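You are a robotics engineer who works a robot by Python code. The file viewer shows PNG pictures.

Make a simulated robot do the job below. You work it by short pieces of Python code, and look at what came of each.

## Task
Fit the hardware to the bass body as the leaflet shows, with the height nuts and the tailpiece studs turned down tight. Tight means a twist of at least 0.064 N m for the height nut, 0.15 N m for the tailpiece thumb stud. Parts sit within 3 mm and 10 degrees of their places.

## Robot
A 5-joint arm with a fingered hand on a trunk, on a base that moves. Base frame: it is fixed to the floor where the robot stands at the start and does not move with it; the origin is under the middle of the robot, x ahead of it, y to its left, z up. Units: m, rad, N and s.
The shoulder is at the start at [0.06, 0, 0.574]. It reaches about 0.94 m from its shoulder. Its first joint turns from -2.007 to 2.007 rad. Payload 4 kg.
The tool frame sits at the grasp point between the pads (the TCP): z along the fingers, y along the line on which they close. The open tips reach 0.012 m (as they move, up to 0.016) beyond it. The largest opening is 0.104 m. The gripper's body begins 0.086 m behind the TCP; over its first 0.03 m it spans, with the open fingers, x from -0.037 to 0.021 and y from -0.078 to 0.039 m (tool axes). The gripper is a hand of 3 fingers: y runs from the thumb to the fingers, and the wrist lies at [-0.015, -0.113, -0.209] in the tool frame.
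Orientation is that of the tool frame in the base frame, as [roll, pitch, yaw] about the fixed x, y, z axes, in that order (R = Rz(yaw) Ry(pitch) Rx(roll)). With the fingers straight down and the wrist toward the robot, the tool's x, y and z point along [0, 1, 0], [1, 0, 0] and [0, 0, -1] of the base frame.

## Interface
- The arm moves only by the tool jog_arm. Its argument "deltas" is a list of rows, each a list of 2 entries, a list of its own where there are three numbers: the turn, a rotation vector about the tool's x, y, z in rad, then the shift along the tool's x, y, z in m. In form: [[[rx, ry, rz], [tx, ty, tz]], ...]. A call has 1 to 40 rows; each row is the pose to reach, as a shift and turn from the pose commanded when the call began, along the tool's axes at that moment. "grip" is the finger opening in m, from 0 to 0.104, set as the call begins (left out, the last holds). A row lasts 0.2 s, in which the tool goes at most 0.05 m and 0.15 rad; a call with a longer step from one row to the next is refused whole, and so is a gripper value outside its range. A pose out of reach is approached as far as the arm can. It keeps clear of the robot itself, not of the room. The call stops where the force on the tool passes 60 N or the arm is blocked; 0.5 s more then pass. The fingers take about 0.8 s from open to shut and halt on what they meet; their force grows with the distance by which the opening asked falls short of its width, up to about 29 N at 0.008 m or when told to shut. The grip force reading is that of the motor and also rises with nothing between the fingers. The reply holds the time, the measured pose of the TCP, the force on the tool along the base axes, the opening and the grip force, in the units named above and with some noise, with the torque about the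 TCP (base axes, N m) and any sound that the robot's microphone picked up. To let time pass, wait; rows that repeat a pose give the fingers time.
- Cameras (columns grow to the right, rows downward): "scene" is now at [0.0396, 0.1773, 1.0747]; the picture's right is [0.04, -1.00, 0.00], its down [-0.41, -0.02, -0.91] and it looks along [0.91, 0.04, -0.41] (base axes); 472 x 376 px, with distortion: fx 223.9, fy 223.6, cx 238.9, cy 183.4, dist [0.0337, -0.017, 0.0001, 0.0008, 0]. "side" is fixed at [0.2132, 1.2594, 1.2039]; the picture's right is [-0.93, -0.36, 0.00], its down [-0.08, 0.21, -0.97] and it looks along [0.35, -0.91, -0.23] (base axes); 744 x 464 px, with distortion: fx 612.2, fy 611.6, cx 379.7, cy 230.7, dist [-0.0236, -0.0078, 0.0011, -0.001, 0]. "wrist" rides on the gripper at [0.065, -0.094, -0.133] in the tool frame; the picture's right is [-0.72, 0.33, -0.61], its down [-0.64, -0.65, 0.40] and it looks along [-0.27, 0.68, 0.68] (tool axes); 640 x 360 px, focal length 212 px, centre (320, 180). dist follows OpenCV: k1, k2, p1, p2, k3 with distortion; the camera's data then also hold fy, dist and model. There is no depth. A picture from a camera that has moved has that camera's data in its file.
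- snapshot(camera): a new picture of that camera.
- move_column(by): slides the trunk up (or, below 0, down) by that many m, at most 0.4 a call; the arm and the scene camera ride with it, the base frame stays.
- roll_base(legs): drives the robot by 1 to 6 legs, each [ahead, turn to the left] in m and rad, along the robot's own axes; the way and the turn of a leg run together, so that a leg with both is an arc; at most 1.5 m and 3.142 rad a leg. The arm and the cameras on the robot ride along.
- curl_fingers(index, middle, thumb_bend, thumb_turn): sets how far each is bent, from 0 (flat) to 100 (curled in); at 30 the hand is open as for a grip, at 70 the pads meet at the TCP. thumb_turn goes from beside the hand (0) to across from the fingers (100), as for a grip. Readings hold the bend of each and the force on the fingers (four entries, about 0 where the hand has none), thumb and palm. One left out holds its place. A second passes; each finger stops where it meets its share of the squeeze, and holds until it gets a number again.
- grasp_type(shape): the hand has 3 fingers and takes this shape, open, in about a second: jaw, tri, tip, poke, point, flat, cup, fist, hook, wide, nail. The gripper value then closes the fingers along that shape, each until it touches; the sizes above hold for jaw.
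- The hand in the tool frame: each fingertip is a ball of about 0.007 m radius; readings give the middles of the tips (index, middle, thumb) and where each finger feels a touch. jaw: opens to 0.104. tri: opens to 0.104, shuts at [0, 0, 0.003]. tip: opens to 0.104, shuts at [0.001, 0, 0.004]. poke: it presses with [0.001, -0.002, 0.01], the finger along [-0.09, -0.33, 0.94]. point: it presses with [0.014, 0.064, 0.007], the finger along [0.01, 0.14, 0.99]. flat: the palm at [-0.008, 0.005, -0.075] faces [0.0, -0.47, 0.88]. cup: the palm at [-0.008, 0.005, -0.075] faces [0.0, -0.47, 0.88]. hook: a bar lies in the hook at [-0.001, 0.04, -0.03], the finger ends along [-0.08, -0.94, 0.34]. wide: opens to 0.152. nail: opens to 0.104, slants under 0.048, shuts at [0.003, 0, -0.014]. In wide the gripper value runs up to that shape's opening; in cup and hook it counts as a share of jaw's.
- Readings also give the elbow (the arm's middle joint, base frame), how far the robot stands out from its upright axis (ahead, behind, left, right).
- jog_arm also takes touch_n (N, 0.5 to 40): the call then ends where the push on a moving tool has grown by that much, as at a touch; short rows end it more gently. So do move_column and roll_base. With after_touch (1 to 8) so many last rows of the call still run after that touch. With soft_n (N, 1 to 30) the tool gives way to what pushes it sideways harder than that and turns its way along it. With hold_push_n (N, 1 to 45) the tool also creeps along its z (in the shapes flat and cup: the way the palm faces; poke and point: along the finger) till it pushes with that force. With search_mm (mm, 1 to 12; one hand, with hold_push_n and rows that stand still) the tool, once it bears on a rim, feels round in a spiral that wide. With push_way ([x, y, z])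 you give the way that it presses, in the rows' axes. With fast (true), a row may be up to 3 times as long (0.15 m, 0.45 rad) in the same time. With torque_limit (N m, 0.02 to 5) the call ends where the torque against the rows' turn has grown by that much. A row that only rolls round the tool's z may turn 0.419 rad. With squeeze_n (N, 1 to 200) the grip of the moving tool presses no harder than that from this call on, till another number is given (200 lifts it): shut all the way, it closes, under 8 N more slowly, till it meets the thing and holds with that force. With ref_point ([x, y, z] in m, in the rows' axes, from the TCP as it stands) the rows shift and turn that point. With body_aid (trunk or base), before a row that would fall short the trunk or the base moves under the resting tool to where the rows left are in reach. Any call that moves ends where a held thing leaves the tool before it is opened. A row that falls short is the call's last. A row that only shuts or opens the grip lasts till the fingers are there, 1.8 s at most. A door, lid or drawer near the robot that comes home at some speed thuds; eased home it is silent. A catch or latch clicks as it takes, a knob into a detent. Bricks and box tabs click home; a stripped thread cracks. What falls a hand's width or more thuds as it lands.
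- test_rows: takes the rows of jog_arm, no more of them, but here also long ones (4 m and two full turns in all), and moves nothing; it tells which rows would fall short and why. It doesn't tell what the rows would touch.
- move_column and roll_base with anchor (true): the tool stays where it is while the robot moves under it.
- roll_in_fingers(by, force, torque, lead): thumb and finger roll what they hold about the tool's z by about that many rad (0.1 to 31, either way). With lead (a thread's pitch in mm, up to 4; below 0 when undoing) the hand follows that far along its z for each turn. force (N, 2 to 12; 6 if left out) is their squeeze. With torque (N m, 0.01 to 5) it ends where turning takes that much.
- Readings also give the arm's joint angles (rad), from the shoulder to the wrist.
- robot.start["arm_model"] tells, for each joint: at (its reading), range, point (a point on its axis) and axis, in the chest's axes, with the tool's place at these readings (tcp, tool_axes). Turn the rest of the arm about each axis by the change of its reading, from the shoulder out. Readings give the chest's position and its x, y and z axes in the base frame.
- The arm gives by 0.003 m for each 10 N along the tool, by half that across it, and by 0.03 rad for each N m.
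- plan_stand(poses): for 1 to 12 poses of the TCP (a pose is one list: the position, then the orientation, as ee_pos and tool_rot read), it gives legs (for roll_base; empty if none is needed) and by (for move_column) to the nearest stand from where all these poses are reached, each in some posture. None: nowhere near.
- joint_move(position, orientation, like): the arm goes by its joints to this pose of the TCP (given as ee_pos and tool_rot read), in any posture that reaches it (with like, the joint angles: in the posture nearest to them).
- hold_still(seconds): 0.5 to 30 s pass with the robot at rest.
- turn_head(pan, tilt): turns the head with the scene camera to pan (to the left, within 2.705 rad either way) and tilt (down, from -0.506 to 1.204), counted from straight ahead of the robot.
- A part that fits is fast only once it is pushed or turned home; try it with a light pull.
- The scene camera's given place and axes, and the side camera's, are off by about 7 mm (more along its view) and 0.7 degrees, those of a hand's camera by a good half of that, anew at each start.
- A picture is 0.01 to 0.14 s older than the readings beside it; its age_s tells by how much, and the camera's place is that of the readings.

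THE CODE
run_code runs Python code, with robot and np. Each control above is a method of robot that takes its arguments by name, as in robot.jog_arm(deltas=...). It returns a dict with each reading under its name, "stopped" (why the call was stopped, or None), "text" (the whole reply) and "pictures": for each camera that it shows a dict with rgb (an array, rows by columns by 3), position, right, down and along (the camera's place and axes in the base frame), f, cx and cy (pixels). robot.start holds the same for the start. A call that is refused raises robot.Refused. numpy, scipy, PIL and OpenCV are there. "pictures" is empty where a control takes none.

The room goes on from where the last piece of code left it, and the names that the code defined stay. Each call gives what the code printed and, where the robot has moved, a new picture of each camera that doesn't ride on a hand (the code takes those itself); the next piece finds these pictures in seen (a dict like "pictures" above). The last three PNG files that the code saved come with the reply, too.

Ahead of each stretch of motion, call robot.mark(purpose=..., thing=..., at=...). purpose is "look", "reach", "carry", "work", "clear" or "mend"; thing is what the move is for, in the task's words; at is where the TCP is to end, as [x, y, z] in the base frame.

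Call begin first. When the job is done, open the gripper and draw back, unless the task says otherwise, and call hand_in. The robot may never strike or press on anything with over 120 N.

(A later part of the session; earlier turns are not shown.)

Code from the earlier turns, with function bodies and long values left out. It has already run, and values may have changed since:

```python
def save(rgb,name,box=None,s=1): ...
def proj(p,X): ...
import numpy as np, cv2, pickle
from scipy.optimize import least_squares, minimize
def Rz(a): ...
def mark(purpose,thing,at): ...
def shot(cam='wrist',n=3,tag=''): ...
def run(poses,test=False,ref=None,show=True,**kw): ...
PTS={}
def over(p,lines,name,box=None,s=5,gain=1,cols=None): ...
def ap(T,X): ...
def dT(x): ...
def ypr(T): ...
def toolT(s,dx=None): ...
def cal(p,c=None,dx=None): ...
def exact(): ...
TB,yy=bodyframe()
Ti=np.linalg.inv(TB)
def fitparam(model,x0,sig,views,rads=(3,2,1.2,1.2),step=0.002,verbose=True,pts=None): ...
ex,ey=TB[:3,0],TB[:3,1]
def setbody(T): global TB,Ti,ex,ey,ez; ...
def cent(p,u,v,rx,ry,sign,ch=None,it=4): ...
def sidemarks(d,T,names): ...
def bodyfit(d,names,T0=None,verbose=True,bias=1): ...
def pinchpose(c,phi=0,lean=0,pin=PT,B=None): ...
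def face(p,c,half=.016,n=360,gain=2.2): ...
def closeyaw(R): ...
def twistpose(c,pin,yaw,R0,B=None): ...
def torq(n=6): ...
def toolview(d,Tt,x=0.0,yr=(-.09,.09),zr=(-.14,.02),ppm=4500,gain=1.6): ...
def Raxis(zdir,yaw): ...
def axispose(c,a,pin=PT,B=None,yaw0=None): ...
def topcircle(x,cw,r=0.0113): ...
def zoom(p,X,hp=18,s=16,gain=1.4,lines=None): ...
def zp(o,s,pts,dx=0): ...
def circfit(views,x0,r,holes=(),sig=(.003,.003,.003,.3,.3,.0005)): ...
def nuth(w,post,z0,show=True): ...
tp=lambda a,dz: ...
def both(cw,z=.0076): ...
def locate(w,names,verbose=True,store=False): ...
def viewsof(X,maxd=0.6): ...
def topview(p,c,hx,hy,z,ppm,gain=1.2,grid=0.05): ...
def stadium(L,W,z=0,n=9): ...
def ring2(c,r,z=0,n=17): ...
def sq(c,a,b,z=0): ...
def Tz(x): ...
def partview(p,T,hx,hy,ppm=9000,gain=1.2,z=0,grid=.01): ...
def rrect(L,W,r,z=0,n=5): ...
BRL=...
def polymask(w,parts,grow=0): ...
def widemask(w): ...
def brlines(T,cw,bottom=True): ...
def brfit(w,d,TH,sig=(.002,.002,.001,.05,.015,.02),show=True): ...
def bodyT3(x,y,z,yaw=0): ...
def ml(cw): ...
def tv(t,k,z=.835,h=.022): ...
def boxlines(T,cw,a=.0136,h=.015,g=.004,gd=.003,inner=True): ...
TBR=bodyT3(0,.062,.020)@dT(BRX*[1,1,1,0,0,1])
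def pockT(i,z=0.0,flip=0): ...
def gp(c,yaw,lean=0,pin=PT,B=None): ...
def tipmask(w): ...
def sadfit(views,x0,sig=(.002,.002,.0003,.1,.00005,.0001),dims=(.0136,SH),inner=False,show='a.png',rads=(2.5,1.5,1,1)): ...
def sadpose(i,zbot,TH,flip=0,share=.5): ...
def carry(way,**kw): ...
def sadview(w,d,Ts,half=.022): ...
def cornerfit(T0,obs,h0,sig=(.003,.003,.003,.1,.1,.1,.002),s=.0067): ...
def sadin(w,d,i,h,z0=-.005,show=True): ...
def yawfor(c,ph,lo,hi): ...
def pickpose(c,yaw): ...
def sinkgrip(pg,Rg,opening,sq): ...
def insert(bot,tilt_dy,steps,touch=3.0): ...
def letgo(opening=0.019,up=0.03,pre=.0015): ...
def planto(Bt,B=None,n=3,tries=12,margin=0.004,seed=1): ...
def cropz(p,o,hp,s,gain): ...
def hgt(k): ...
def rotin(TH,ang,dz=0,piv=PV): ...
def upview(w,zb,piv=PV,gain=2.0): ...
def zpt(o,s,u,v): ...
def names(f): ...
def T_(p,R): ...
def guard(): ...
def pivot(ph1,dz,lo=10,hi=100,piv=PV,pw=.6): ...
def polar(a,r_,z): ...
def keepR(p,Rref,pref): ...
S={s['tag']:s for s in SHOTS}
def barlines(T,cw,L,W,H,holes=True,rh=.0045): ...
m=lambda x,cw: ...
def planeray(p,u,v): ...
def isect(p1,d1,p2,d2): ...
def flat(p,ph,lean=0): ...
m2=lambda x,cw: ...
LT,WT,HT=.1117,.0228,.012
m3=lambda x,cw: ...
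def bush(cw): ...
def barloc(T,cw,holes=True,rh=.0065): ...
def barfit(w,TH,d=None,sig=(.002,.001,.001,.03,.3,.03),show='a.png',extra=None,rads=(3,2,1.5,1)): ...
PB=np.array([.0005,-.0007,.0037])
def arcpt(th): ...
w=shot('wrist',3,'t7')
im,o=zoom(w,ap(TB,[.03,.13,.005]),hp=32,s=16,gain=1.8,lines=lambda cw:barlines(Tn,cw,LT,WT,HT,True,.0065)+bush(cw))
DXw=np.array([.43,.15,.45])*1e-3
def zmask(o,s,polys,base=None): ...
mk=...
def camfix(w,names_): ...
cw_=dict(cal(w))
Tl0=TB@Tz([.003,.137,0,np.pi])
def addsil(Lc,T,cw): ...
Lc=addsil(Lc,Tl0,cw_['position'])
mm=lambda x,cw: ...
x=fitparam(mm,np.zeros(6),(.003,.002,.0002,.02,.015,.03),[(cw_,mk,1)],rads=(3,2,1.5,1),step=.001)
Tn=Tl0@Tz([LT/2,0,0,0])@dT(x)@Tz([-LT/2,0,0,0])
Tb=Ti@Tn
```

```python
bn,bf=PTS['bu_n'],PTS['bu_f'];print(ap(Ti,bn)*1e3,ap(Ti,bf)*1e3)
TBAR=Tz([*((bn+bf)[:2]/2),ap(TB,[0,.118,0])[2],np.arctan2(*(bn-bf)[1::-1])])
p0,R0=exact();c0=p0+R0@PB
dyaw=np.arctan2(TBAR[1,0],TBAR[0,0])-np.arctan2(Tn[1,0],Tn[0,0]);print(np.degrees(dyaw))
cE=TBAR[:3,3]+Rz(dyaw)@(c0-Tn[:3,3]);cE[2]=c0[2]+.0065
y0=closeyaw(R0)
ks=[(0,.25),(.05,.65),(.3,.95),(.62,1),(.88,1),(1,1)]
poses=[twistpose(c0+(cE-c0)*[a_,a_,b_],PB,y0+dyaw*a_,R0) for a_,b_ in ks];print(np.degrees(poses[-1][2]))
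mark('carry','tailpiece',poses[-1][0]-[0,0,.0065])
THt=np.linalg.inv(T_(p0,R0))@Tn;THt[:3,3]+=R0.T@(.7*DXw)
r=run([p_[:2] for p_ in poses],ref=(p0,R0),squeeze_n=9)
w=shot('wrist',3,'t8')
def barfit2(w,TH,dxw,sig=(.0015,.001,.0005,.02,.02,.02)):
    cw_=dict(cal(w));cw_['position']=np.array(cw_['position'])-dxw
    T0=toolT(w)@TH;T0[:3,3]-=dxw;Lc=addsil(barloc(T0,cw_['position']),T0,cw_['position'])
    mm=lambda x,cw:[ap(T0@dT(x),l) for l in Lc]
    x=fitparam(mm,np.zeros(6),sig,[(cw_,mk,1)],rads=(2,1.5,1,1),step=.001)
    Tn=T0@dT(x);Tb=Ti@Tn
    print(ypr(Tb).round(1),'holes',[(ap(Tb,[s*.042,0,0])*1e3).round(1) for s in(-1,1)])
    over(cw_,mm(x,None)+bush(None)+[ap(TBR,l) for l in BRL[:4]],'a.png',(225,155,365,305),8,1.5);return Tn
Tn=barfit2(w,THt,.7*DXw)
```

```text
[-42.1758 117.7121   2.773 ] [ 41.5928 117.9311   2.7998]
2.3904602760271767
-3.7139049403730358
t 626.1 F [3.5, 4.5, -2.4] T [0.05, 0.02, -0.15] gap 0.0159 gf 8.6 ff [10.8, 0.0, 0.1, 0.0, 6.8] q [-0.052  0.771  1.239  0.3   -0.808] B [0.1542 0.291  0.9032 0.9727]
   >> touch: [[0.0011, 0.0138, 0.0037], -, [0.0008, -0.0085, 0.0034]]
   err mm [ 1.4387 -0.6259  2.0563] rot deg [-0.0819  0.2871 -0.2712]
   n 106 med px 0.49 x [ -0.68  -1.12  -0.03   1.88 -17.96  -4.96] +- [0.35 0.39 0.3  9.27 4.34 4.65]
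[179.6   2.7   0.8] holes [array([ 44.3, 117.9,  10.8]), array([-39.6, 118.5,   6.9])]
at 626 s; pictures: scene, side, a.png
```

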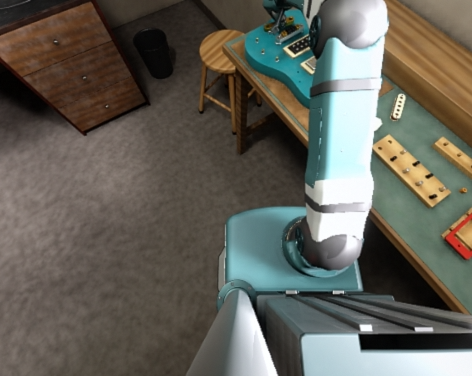

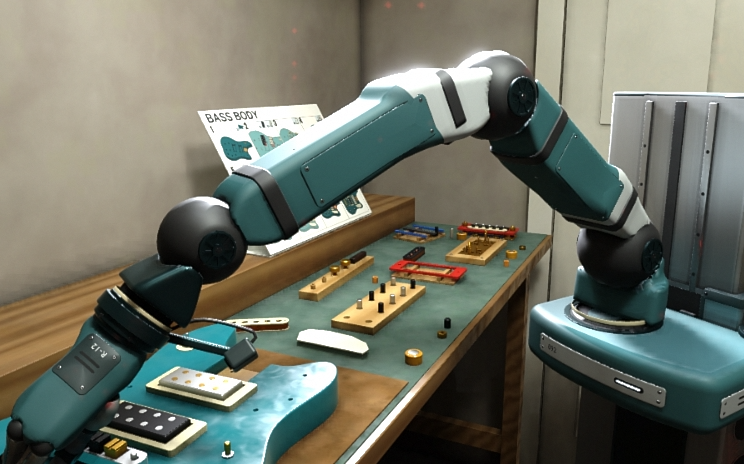

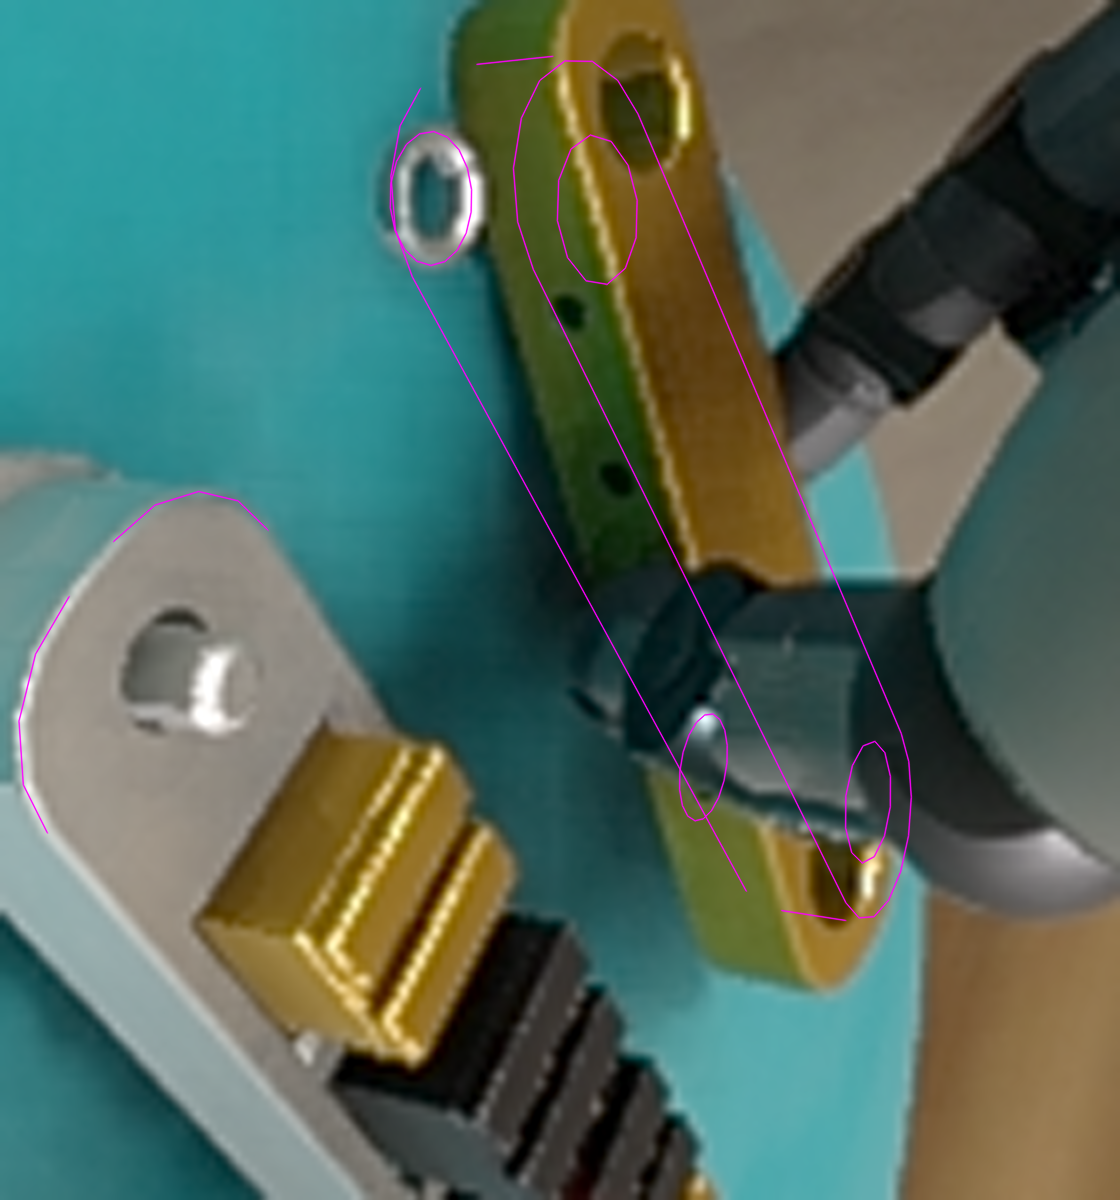

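```python
cw_=dict(cal(w));cw_['position']=np.array(cw_['position'])-.7*DXw
oz=(225,155)
P1_,P2_=zp(oz,8,[(645,105),(838,880)])
def bar_from(T0,cw_,sig,mk_,rads=(4,3,2,1.5,1)):
    Lc=addsil(barloc(T0,cw_['position']),T0,cw_['position'])
    mm=lambda x,cw:[ap(T0@dT(x),l) for l in Lc]
    x=fitparam(mm,np.zeros(6),sig,[(cw_,mk_,1)],rads=rads,step=.001)
    Tn=T0@dT(x);Tb=Ti@Tn
    print(ypr(Tb).round(1),'holes',[(ap(Tb,[s*.042,0,0])*1e3).round(1) for s in(-1,1)],'ends z',[(ap(Tb,[s*LT/2,0,0])[2]*1e3).round(1) for s in(-1,1)])
    over(cw_,mm(x,None)+bush(None)+[ap(TBR,l) for l in BRL[:4]],'a.png',(225,140,365,300),7,1.5);return Tn
p1,R1=exact();c1=p1+R1@PB
def rs(x):
    T=Tz([*x[:3],x[3]])@dT(np.r_[0,0,0,0,x[4],0])
    return np.r_[(proj(cw_,ap(T,np.array([[.042,0,HT],[-.042,0,HT]])))-np.array([P1_,P2_])).ravel(),(ap(T,[0,0,.010])[2]-c1[2])/.001]
s_=least_squares(rs,np.r_[c1-[0,0,.01],np.radians(165),.1]);x=s_.x;T0=Tz([*x[:3],x[3]])@dT(np.r_[0,0,0,0,x[4],0]);print(s_.fun,ypr(Ti@T0))
mk2=zmask(oz,8,[[(560,660),(640,570),(720,550),(780,575),(940,570),(1120,560),(1120,920),(880,845),(760,830),(640,765)],[(370,120),(495,120),(495,280),(370,280)]])
Tn=bar_from(T0,cw_,(.002,.002,.001,.05,.05,.05),mk2);print(ap(np.linalg.inv(Tn),c1-.7*DXw)*1e3)
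```

```text
[-0.  0. -0. -0.  0.] [160.0374   5.5092   0.    ]
   n 305 med px 0.15 x [  0.64  -1.68  -0.66 -69.59 -13.02  39.63] +- [0.15 0.37 0.22 4.52 3.4  5.09]
[162.3   4.8  -3.8] holes [array([ 39.1, 107.6,  11.8]), array([-40.7, 133. ,   4.7])] ends z [np.float64(12.9), np.float64(3.5)]
[-4.253   2.0863 10.1988]
at 626 s; pictures: a.png
```

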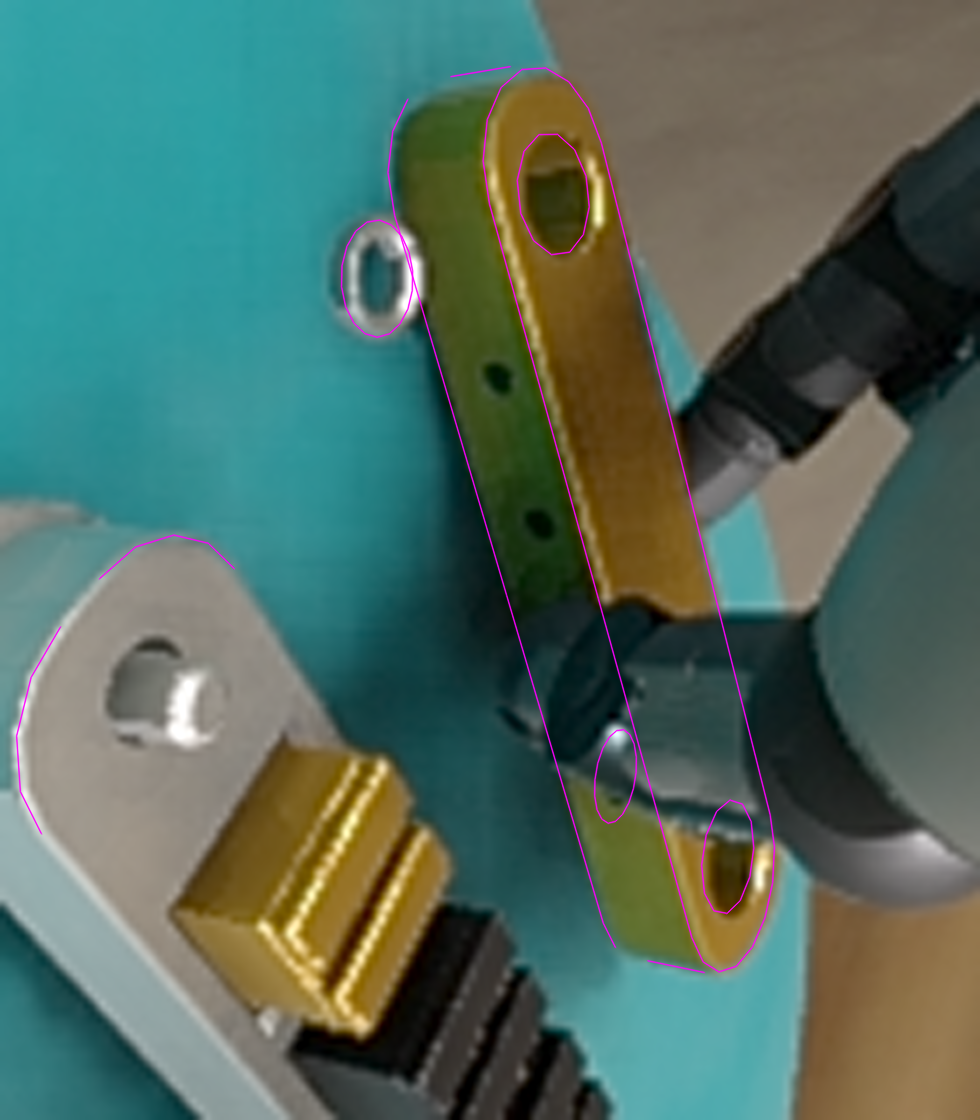

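```python
p0,R0=exact()
mark('mend','tailpiece',p0+ey*.013+[0,0,.005])
r=run([(p0+ey*a_+[0,0,b_],R0) for a_,b_ in [(.003,0),(.007,0),(.0105,.001),(.0125,.003),(.013,.005),(.013,.005)]],ref=(p0,R0))
w=shot('wrist',3,'t9')
save(w['rgb'],'a.png',(225,140,365,300),7)
```

```text
t 627.5 F [-0.8, 2.1, -2.6] T [0.02, 0.01, -0.08] gap 0.0189 gf 9.0 ff [8.7, 0.1, 0.0, 0.0, 7.2] q [-0.061  0.799  1.18   0.328 -0.803] B [0.154  0.2909 0.9033 0.9727]
   >> touch: [[0.0018, 0.0123, 0.0039], -, [-0.001, -0.0109, 0.003]]
   err mm [-0.9708  0.367  -0.7792] rot deg [ 0.2586 -0.0644  0.2435]
at 628 s; pictures: scene, side, a.png
```

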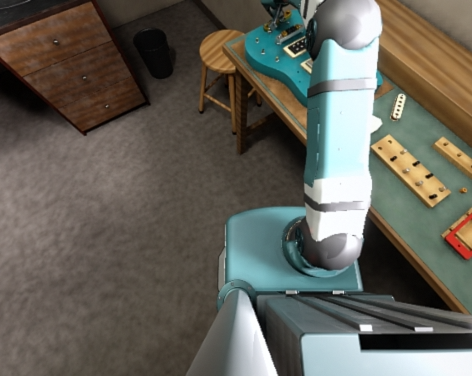

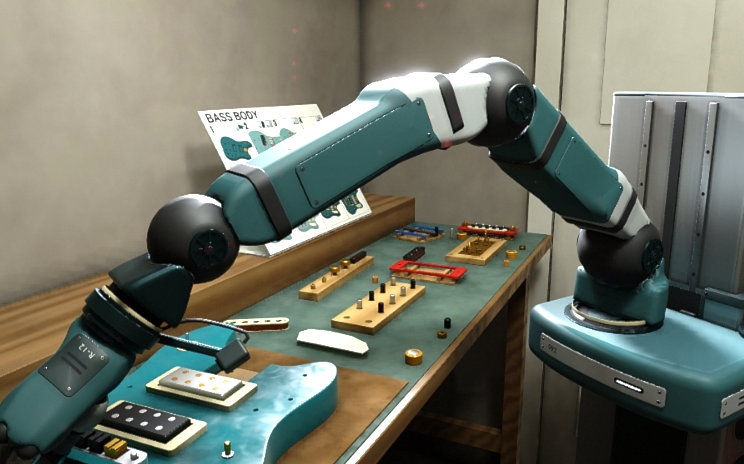

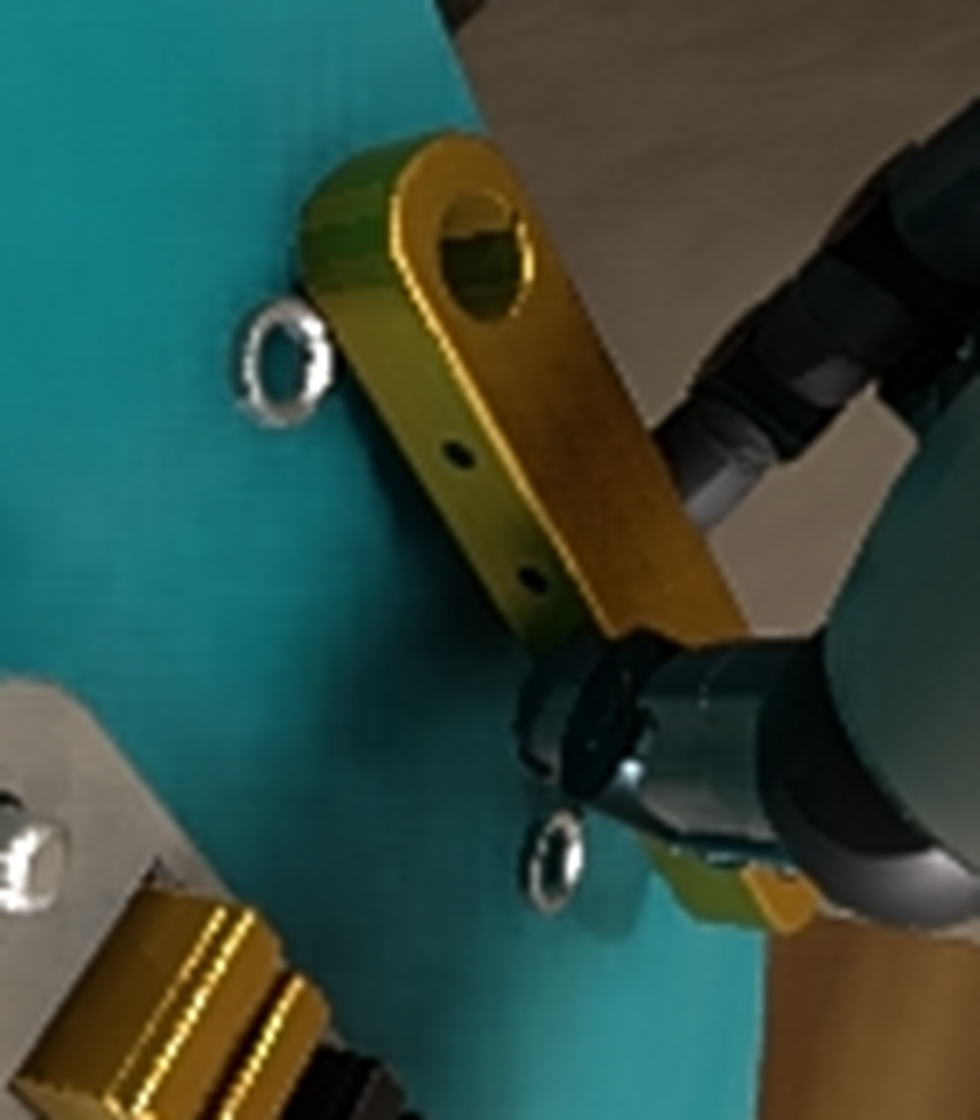

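```python
cw_=dict(cal(w));cw_['position']=np.array(cw_['position'])-.7*DXw
oz=(225,140);P1_,P2_=zp(oz,7,[(485,258),(790,930)])
p1,R1=exact();c1=p1+R1@PB
def rs(x):
    T=Tz([*x[:3],x[3]])@dT(np.r_[0,0,0,0,x[4],0])
    return np.r_[(proj(cw_,ap(T,np.array([[.042,0,HT],[-.053,.006,HT]])))-np.array([P1_,P2_])).ravel(),(ap(T,[-.003,0,.010])[2]-c1[2])/.001]
s_=least_squares(rs,np.r_[c1-[0,0,.01],np.radians(170),.1]);x=s_.x;T0=Tz([*x[:3],x[3]])@dT(np.r_[0,0,0,0,x[4],0]);print(s_.fun,ypr(Ti@T0))
mk2=zmask(oz,7,[[(505,720),(545,640),(640,620),(700,640),(830,620),(980,600),(980,950),(820,905),(790,870),(690,865),(560,800)],[(225,295),(340,295),(340,430),(225,430)]])
Tn=bar_from(T0,cw_,(.002,.002,.001,.05,.05,.05),mk2);print(ap(np.linalg.inv(Tn),c1-.7*DXw)*1e3,ap(Ti,c1)*1e3)
```

```text
[ 0.  0. -0.  0.  0.] [174.95     8.9011   0.    ]
   n 275 med px 0.13 x [ -0.6   -1.75  -0.13 -43.7   26.28   7.58] +- [0.2  0.28 0.23 5.15 3.18 3.42]
[175.4  10.4  -2.4] holes [array([ 42. , 127.6,  20.7]), array([-40.3, 134.3,   5.5])] ends z [np.float64(23.2), np.float64(3.0)]
[-2.2482  1.1808  9.8822] [  1.4494 129.4827  23.4526]
at 628 s; pictures: a.png
```

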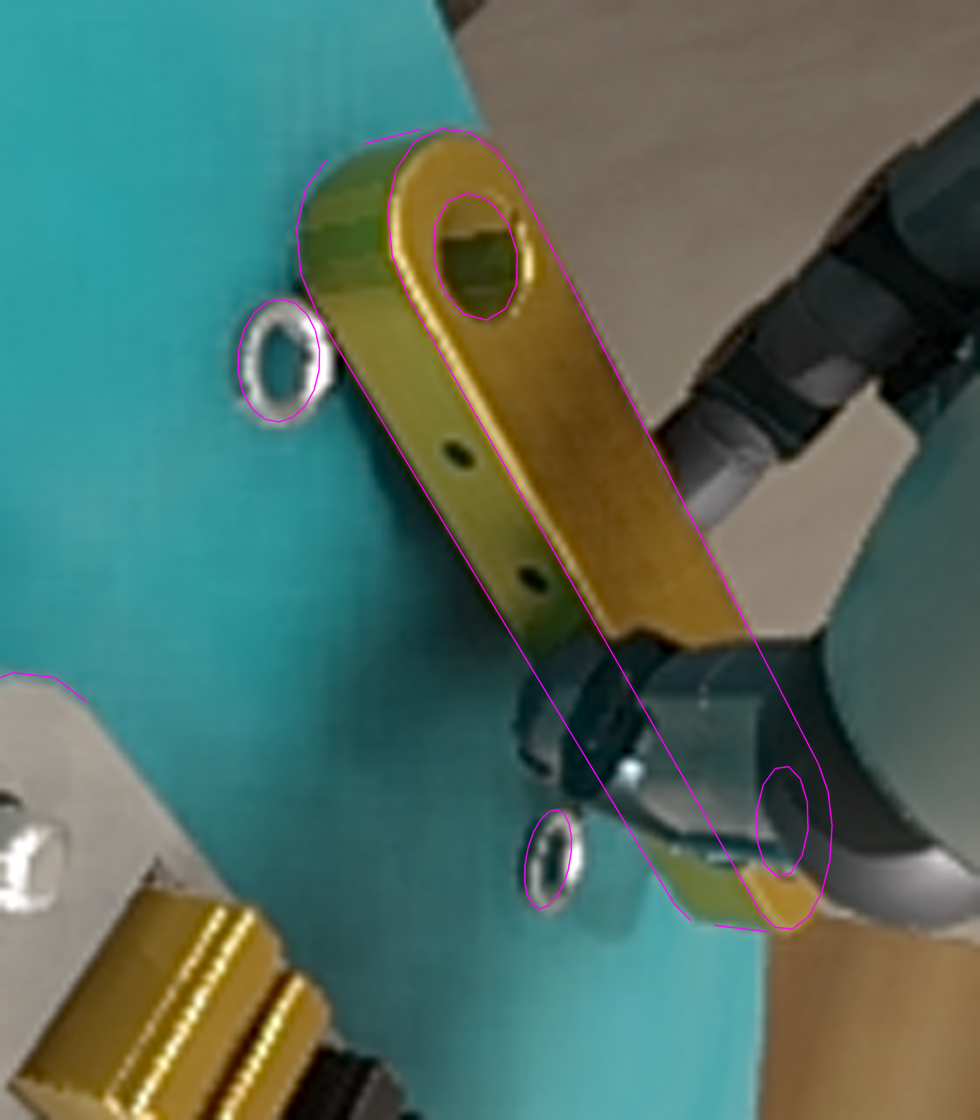

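```python
p0,R0=exact();c0=p0+R0@PB;y0=closeyaw(R0)
mark('mend','tailpiece',p0-ey*.0115+[0,0,.009])
pts_=[(.0025,0),(.0042,.001),(.0045,.004),(.003,.008),(-.002,.0092),(-.008,.009),(-.011,.009),(-.0115,.009)]
poses=[twistpose(c0+ey*a_+[0,0,b_],PB,y0,R0)[:2] for a_,b_ in pts_]
r=run(poses,ref=(p0,R0))
w=shot('wrist',3,'t10')
save(w['rgb'],'a.png',(225,140,365,300),7)
```

```text
t 629.3 F [0.0, 0.3, -1.8] T [0.01, -0.02, -0.01] gap 0.0189 gf 9.2 ff [8.2, 0.1, 0.1, 0.0, 8.4] q [-0.056  0.756  1.232  0.319 -0.812] B [0.154  0.2908 0.9033 0.9726]
   >> touch: [[0.0016, 0.0095, 0.0028], -, [-0.0016, -0.013, 0.0033]]
   err mm [-0.6273  0.9417 -1.2226] rot deg [-0.1843  0.3023  0.1134]
at 629 s; pictures: scene, side, a.png
```

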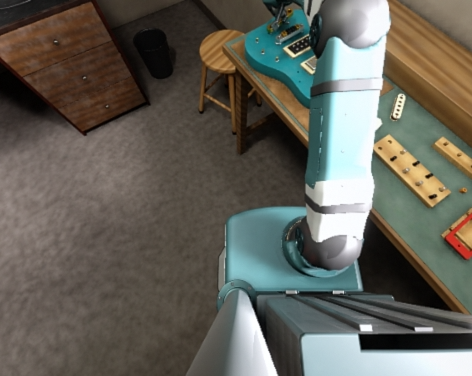

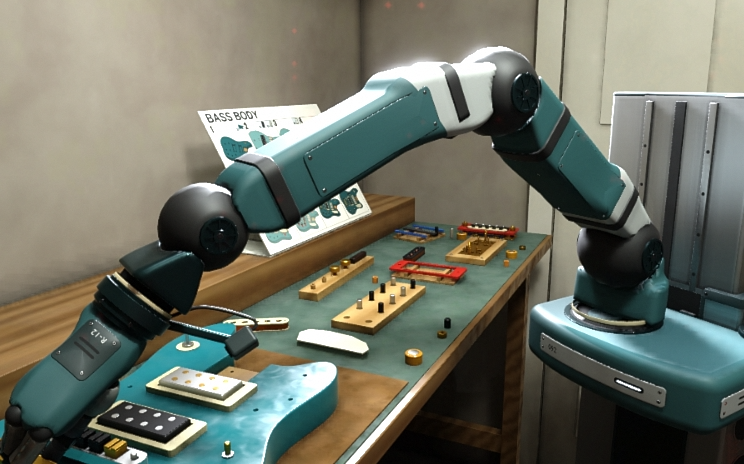

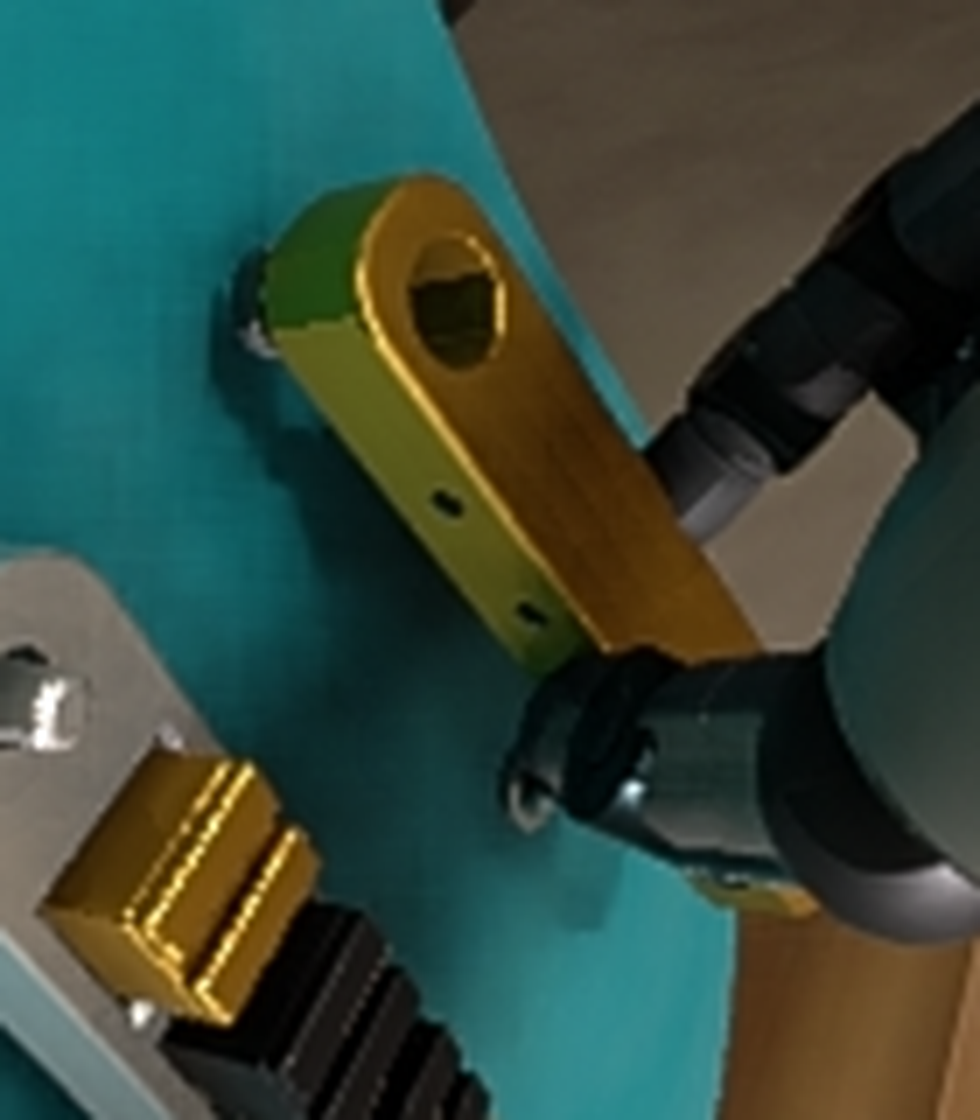

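```python
cw_=dict(cal(w));cw_['position']=np.array(cw_['position'])-.7*DXw
oz=(225,140);P1_,P2_=zp(oz,7,[(455,300),(800,915)])
Tt=toolT(w);Tt[:3,3]-=.7*DXw;c1=ap(Tt,PB)
def rs(x):
    T=Tz([*x[:3],x[3]])@dT(np.r_[0,0,0,0,x[4],0]);q_=ap(np.linalg.inv(Tt)@T,[0,0,.010])
    return np.r_[(proj(cw_,ap(T,np.array([[.042,0,HT],[-.053,.006,HT]])))-np.array([P1_,P2_])).ravel(),(q_[1]+.0001)/.0005]
s_=least_squares(rs,np.r_[c1-[0,0,.01],np.radians(175),.2]);x=s_.x;T0=Tz([*x[:3],x[3]])@dT(np.r_[0,0,0,0,x[4],0]);print(s_.fun,ypr(Ti@T0),ap(np.linalg.inv(T0),c1)*1e3)
mk2=zmask(oz,7,[[(495,770),(535,670),(620,640),(700,660),(830,640),(980,600),(980,950),(830,915),(790,880),(690,875),(520,830)],[(215,240),(262,240),(285,370),(215,370)]])
Tn=bar_from(T0,cw_,(.002,.0004,.001,.03,.05,.05),mk2);print(ap(np.linalg.inv(Tn),c1)*1e3,ap(Ti,c1)*1e3)
```

```text
[ 0.  0.  0.  0. -0.] [179.0026  11.0443   0.    ] [ 0.3894  0.6774 12.7351]
   n 245 med px 0.20 x [  2.26   0.9    2.44  47.32 -23.28  79.37] +- [ 0.31  0.29  0.28  5.57  9.   10.13]
[-176.4    9.6    3.5] holes [array([ 41.4, 120.9,  27.5]), array([-41.3, 115.8,  13.5])] ends z [np.float64(29.8), np.float64(11.2)]
[-1.6278  0.4084 10.3303] [ -0.0916 118.5709  30.9856]
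at 629 s; pictures: a.png
```

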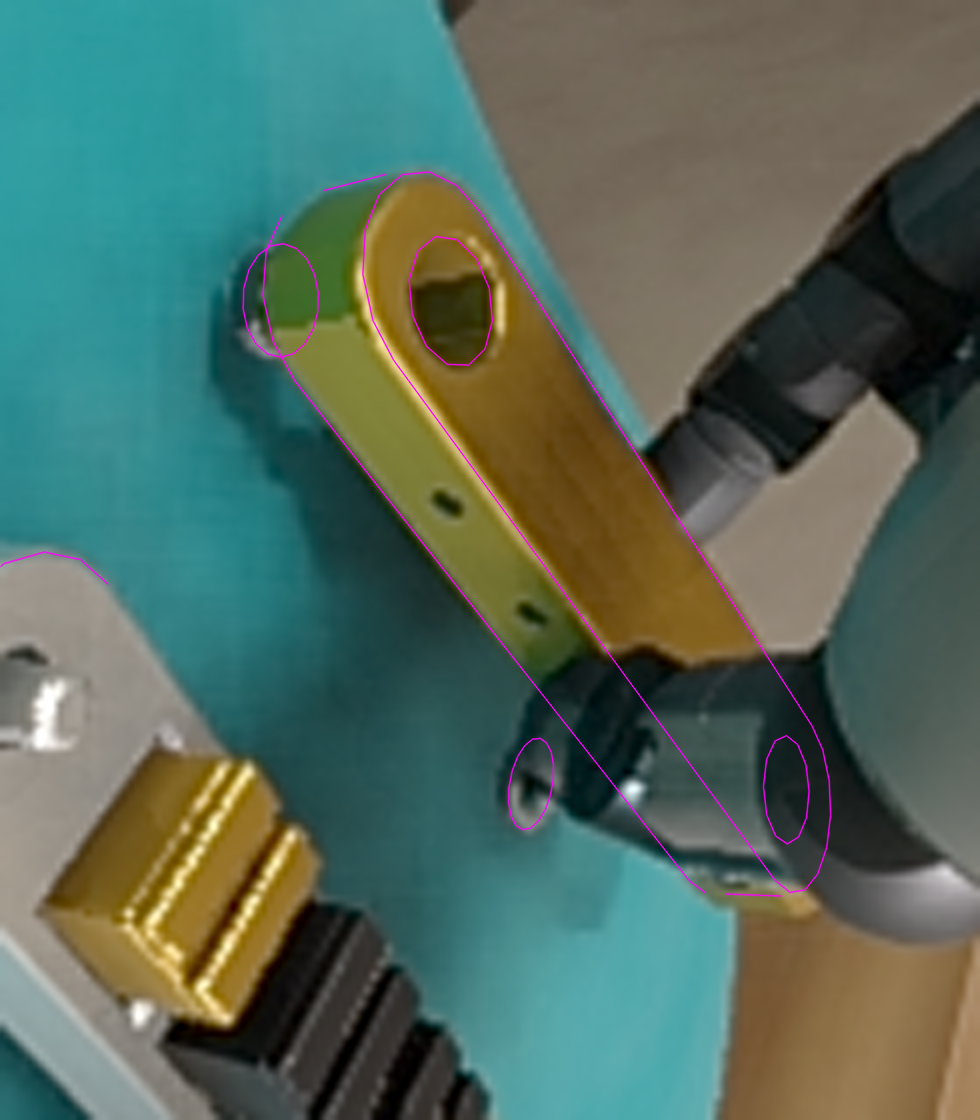

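```python
def barman(cw_,Tt,T0,far,mk_,flatz=None,oz=(225,140),s=7):
    """near end by its edges, far end by hand-picked points on its outline"""
    from scipy.spatial import ConvexHull
    F=np.array(zp(oz,s,far));st=np.vstack(stadium(LT-.0006,WT-.0006,0,n=25));st=np.vstack([st,st+[0,0,HT]])
    Lc=[l for l in barloc(T0,cw_['position'])]
    mm=lambda x,cw:[ap(T0@dT(x),l) for l in Lc]
    x=fitparam(mm,np.zeros(6),(.003,.003,.003,.03,.05,.05),[(cw_,mk_,1)],rads=(3,2,1.5,1),step=.001,verbose=False)
    Tf=T0@dT(x);near=np.vstack([l for l in Lc]);near=near[near[:,0]>-.001];near=np.vstack([near,[[0,s_*WT/2,z_] for s_ in(-1,1) for z_ in(0,HT)]]);uv=proj(cw_,ap(Tf,near))
    def rs(x):
        T=Tf@dT(x);P=proj(cw_,ap(T,st));eq=ConvexHull(P).equations;dd=(F@eq[:,:2].T+eq[:,2]).max(1)
        q_=ap(np.linalg.inv(Tt)@T,[0,0,.010]);Tb=Ti@T
        e=[(proj(cw_,ap(T,near))-uv).ravel()/.6/np.sqrt(len(near)/6),dd/.3,[(q_[1]+.0001)/.0006],[np.radians(ypr(Tb)[2])/.03]]
        if flatz is not None: e.append([(ap(Tb,[s_*.042,0,0])[2]-z_)/.0003 for s_,z_ in zip((1,-1),flatz) if z_ is not None])
        return np.concatenate(e)
    s_=least_squares(rs,np.zeros(6),x_scale=[.001]*3+[.02]*3);Tn=Tf@dT(s_.x);Tb=Ti@Tn
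    print('cost',round(s_.cost,1),ypr(Tb).round(1),'holes',[(ap(Tb,[s*.042,0,0])*1e3).round(1) for s in(-1,1)],'pinch',(ap(np.linalg.inv(Tn),ap(Tt,PB))*1e3).round(1))
    over(cw_,[ap(Tn,l) for l in addsil(barloc(Tn,cw_['position']),Tn,cw_['position'])]+bush(None)+[ap(TBR,l) for l in BRL[:4]],'a.png',(225,140,365,300),7,1.5);return Tn
mk3=zmask(oz,7,[[(495,770),(535,670),(620,640),(700,660),(830,640),(980,600),(980,1000),(600,1000),(520,830)],[(215,240),(262,240),(285,370),(215,370)]])
Tn=barman(cw_,Tt,T0,[(697,892),(725,910),(760,914),(800,917),(817,908)],mk3)
```

```text
cost 4.8 [-178.7   11.5    1.7] holes [array([ 42.5, 119.3,  29.1]), array([-39.8, 117.5,  12.4])] pinch [-0.7  0.1 10.3]
at 629 s; pictures: a.png
```

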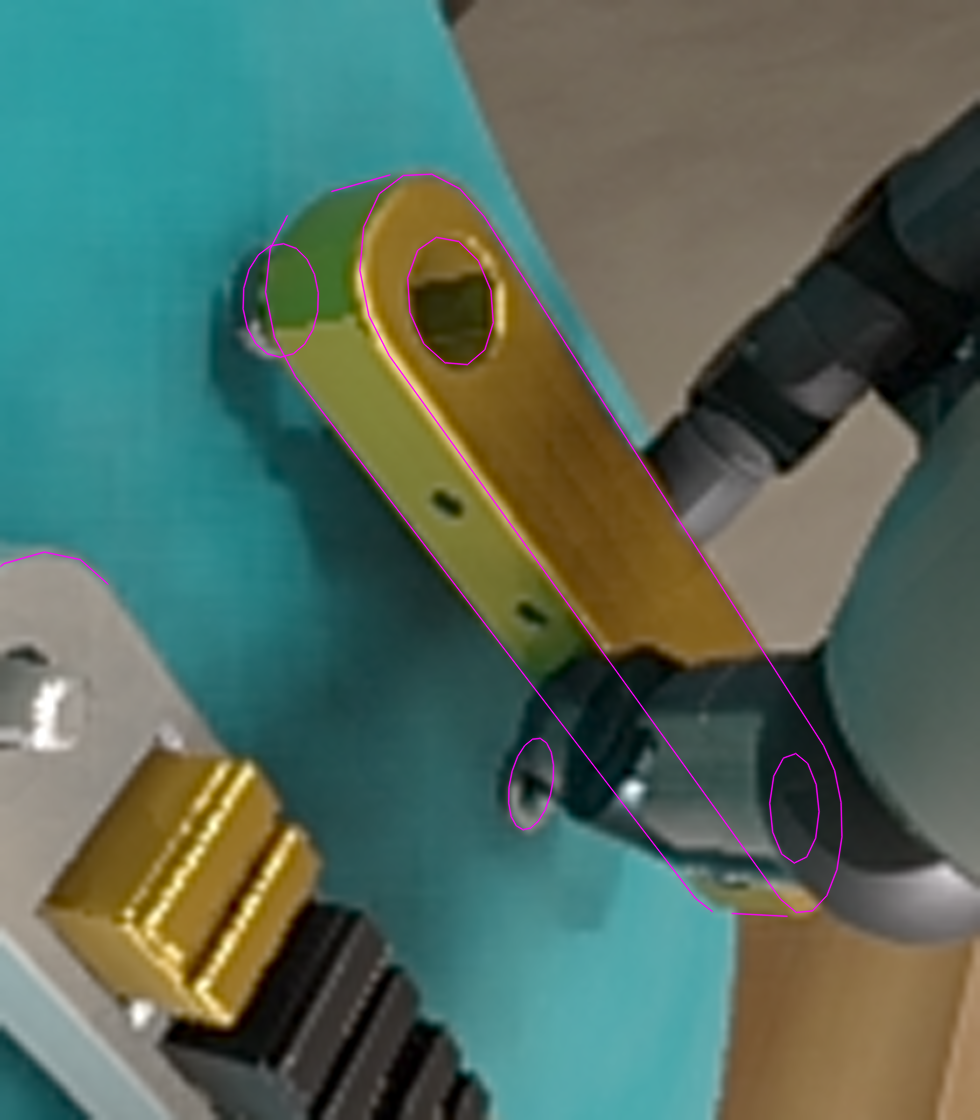

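```python
p0,R0=exact();c0=p0+R0@PB;y0=closeyaw(R0)
steps=[(-1.2,-.2,-2),(-2.6,-.4,-5.5),(-2.7,-.4,-8.5),(-2.5,-.4,-10.5),(-1.8,-.5,-13),(-.9,-.6,-16),(-.1,-.8,-18.5),(.3,-.9,-20.3),(.3,-.9,-21)]
poses=[twistpose(c0+TB[:3,:3]@np.array(s_)*1e-3,PB,y0-np.radians(.8)*min(1,k/4),R0)[:2] for k,s_ in enumerate(steps)]
mark('carry','tailpiece',poses[-1][0])
r=run(poses,ref=(p0,R0),touch_n=5,squeeze_n=7)
w=shot('wrist',3,'t11')
p1,R1=exact();print(ap(Ti,p1+R1@PB)*1e3)
save(w['rgb'],'a.png',(225,140,365,300),7)
```

```text
t 631.8 F [-0.7, -0.2, 2.2] T [0.01, 0.02, 0.0] gap 0.0175 gf 6.9 ff [6.8, 0.0, 0.0, 0.0, 6.3] q [-0.054  0.777  1.241  0.298 -0.801] B [0.1539 0.2906 0.9033 0.9726]
   >> touch: [[0.0008, 0.0111, 0.0041], -, [0.0001, -0.0119, 0.0026]] | stopped in row 9: the force on the tool changed by as much as was asked; the commanded pose now lies on the row's line, as far along as the tool got
   err mm [-1.4476 -1.4421  3.2014] rot deg [-0.1722 -0.0523  0.2333]
[  0.5812 116.9949  14.8461]
at 632 s; pictures: scene, side, a.png
```

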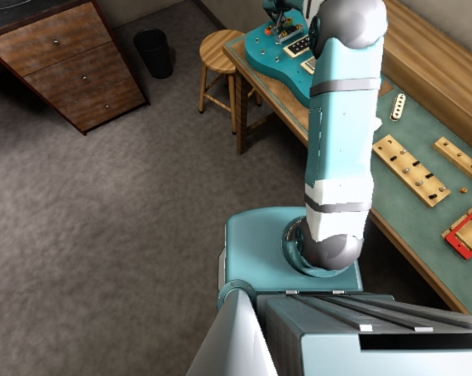

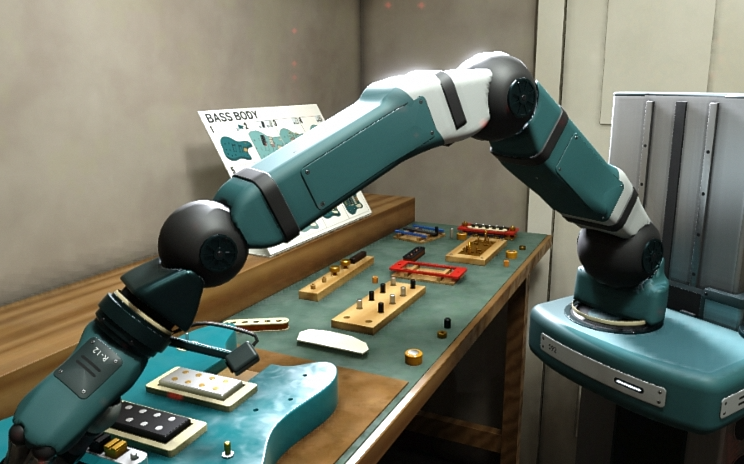

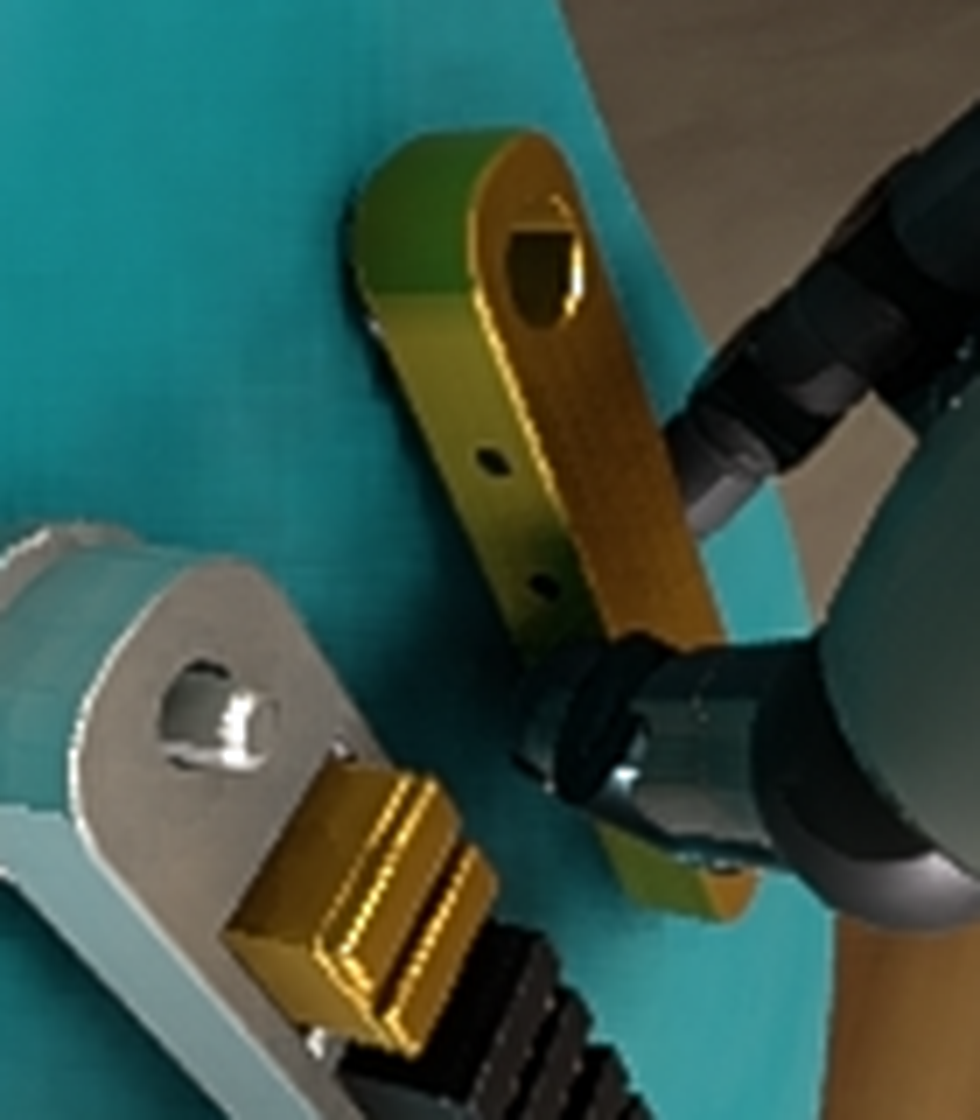

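```python
cw_=dict(cal(w));cw_['position']=np.array(cw_['position'])-.7*DXw
Tt=toolT(w);Tt[:3,3]-=.7*DXw
T0=TB@Tz([0,.118,.004,np.pi])
mk3=zmask(oz,7,[[(500,740),(530,660),(620,620),(700,640),(830,620),(980,600),(980,1000),(590,1000),(590,830)]])
far=[(607,850),(628,893),(660,909),(700,918),(725,921),(748,903)]
Tn=barman(cw_,Tt,T0,far,mk3)
Tn=barman(cw_,Tt,Tn,far,mk3,flatz=(.003,.003))
im,o3=zoom(w,ap(TB,[-.045,.114,.002]),hp=22,s=22,gain=2.6);save(np.array(im),'b.png')
im,o3=zoom(S['pvB'],ap(TB,[-.042,.118,.002]),hp=14,s=26,gain=1.5,lines=bush);im2,o3=zoom(S['pvB'],ap(TB,[-.042,.118,.002]),hp=14,s=26,gain=1.5);save(np.hstack([im,im2]),'c.png')
```

```text
cost 2.5 [176.7  -0.5   1.4] holes [array([ 39.6, 114.4,   4.7]), array([-44.3, 119.2,   5.4])] pinch [-2.6  0.   9.5]
cost 10.8 [175.7   0.1   1.5] holes [array([ 41.6, 115.4,   3.5]), array([-42.2, 121.7,   3.3])] pinch [-0.7  1.9 11.1]
at 632 s; pictures: a.png, b.png, c.png
```

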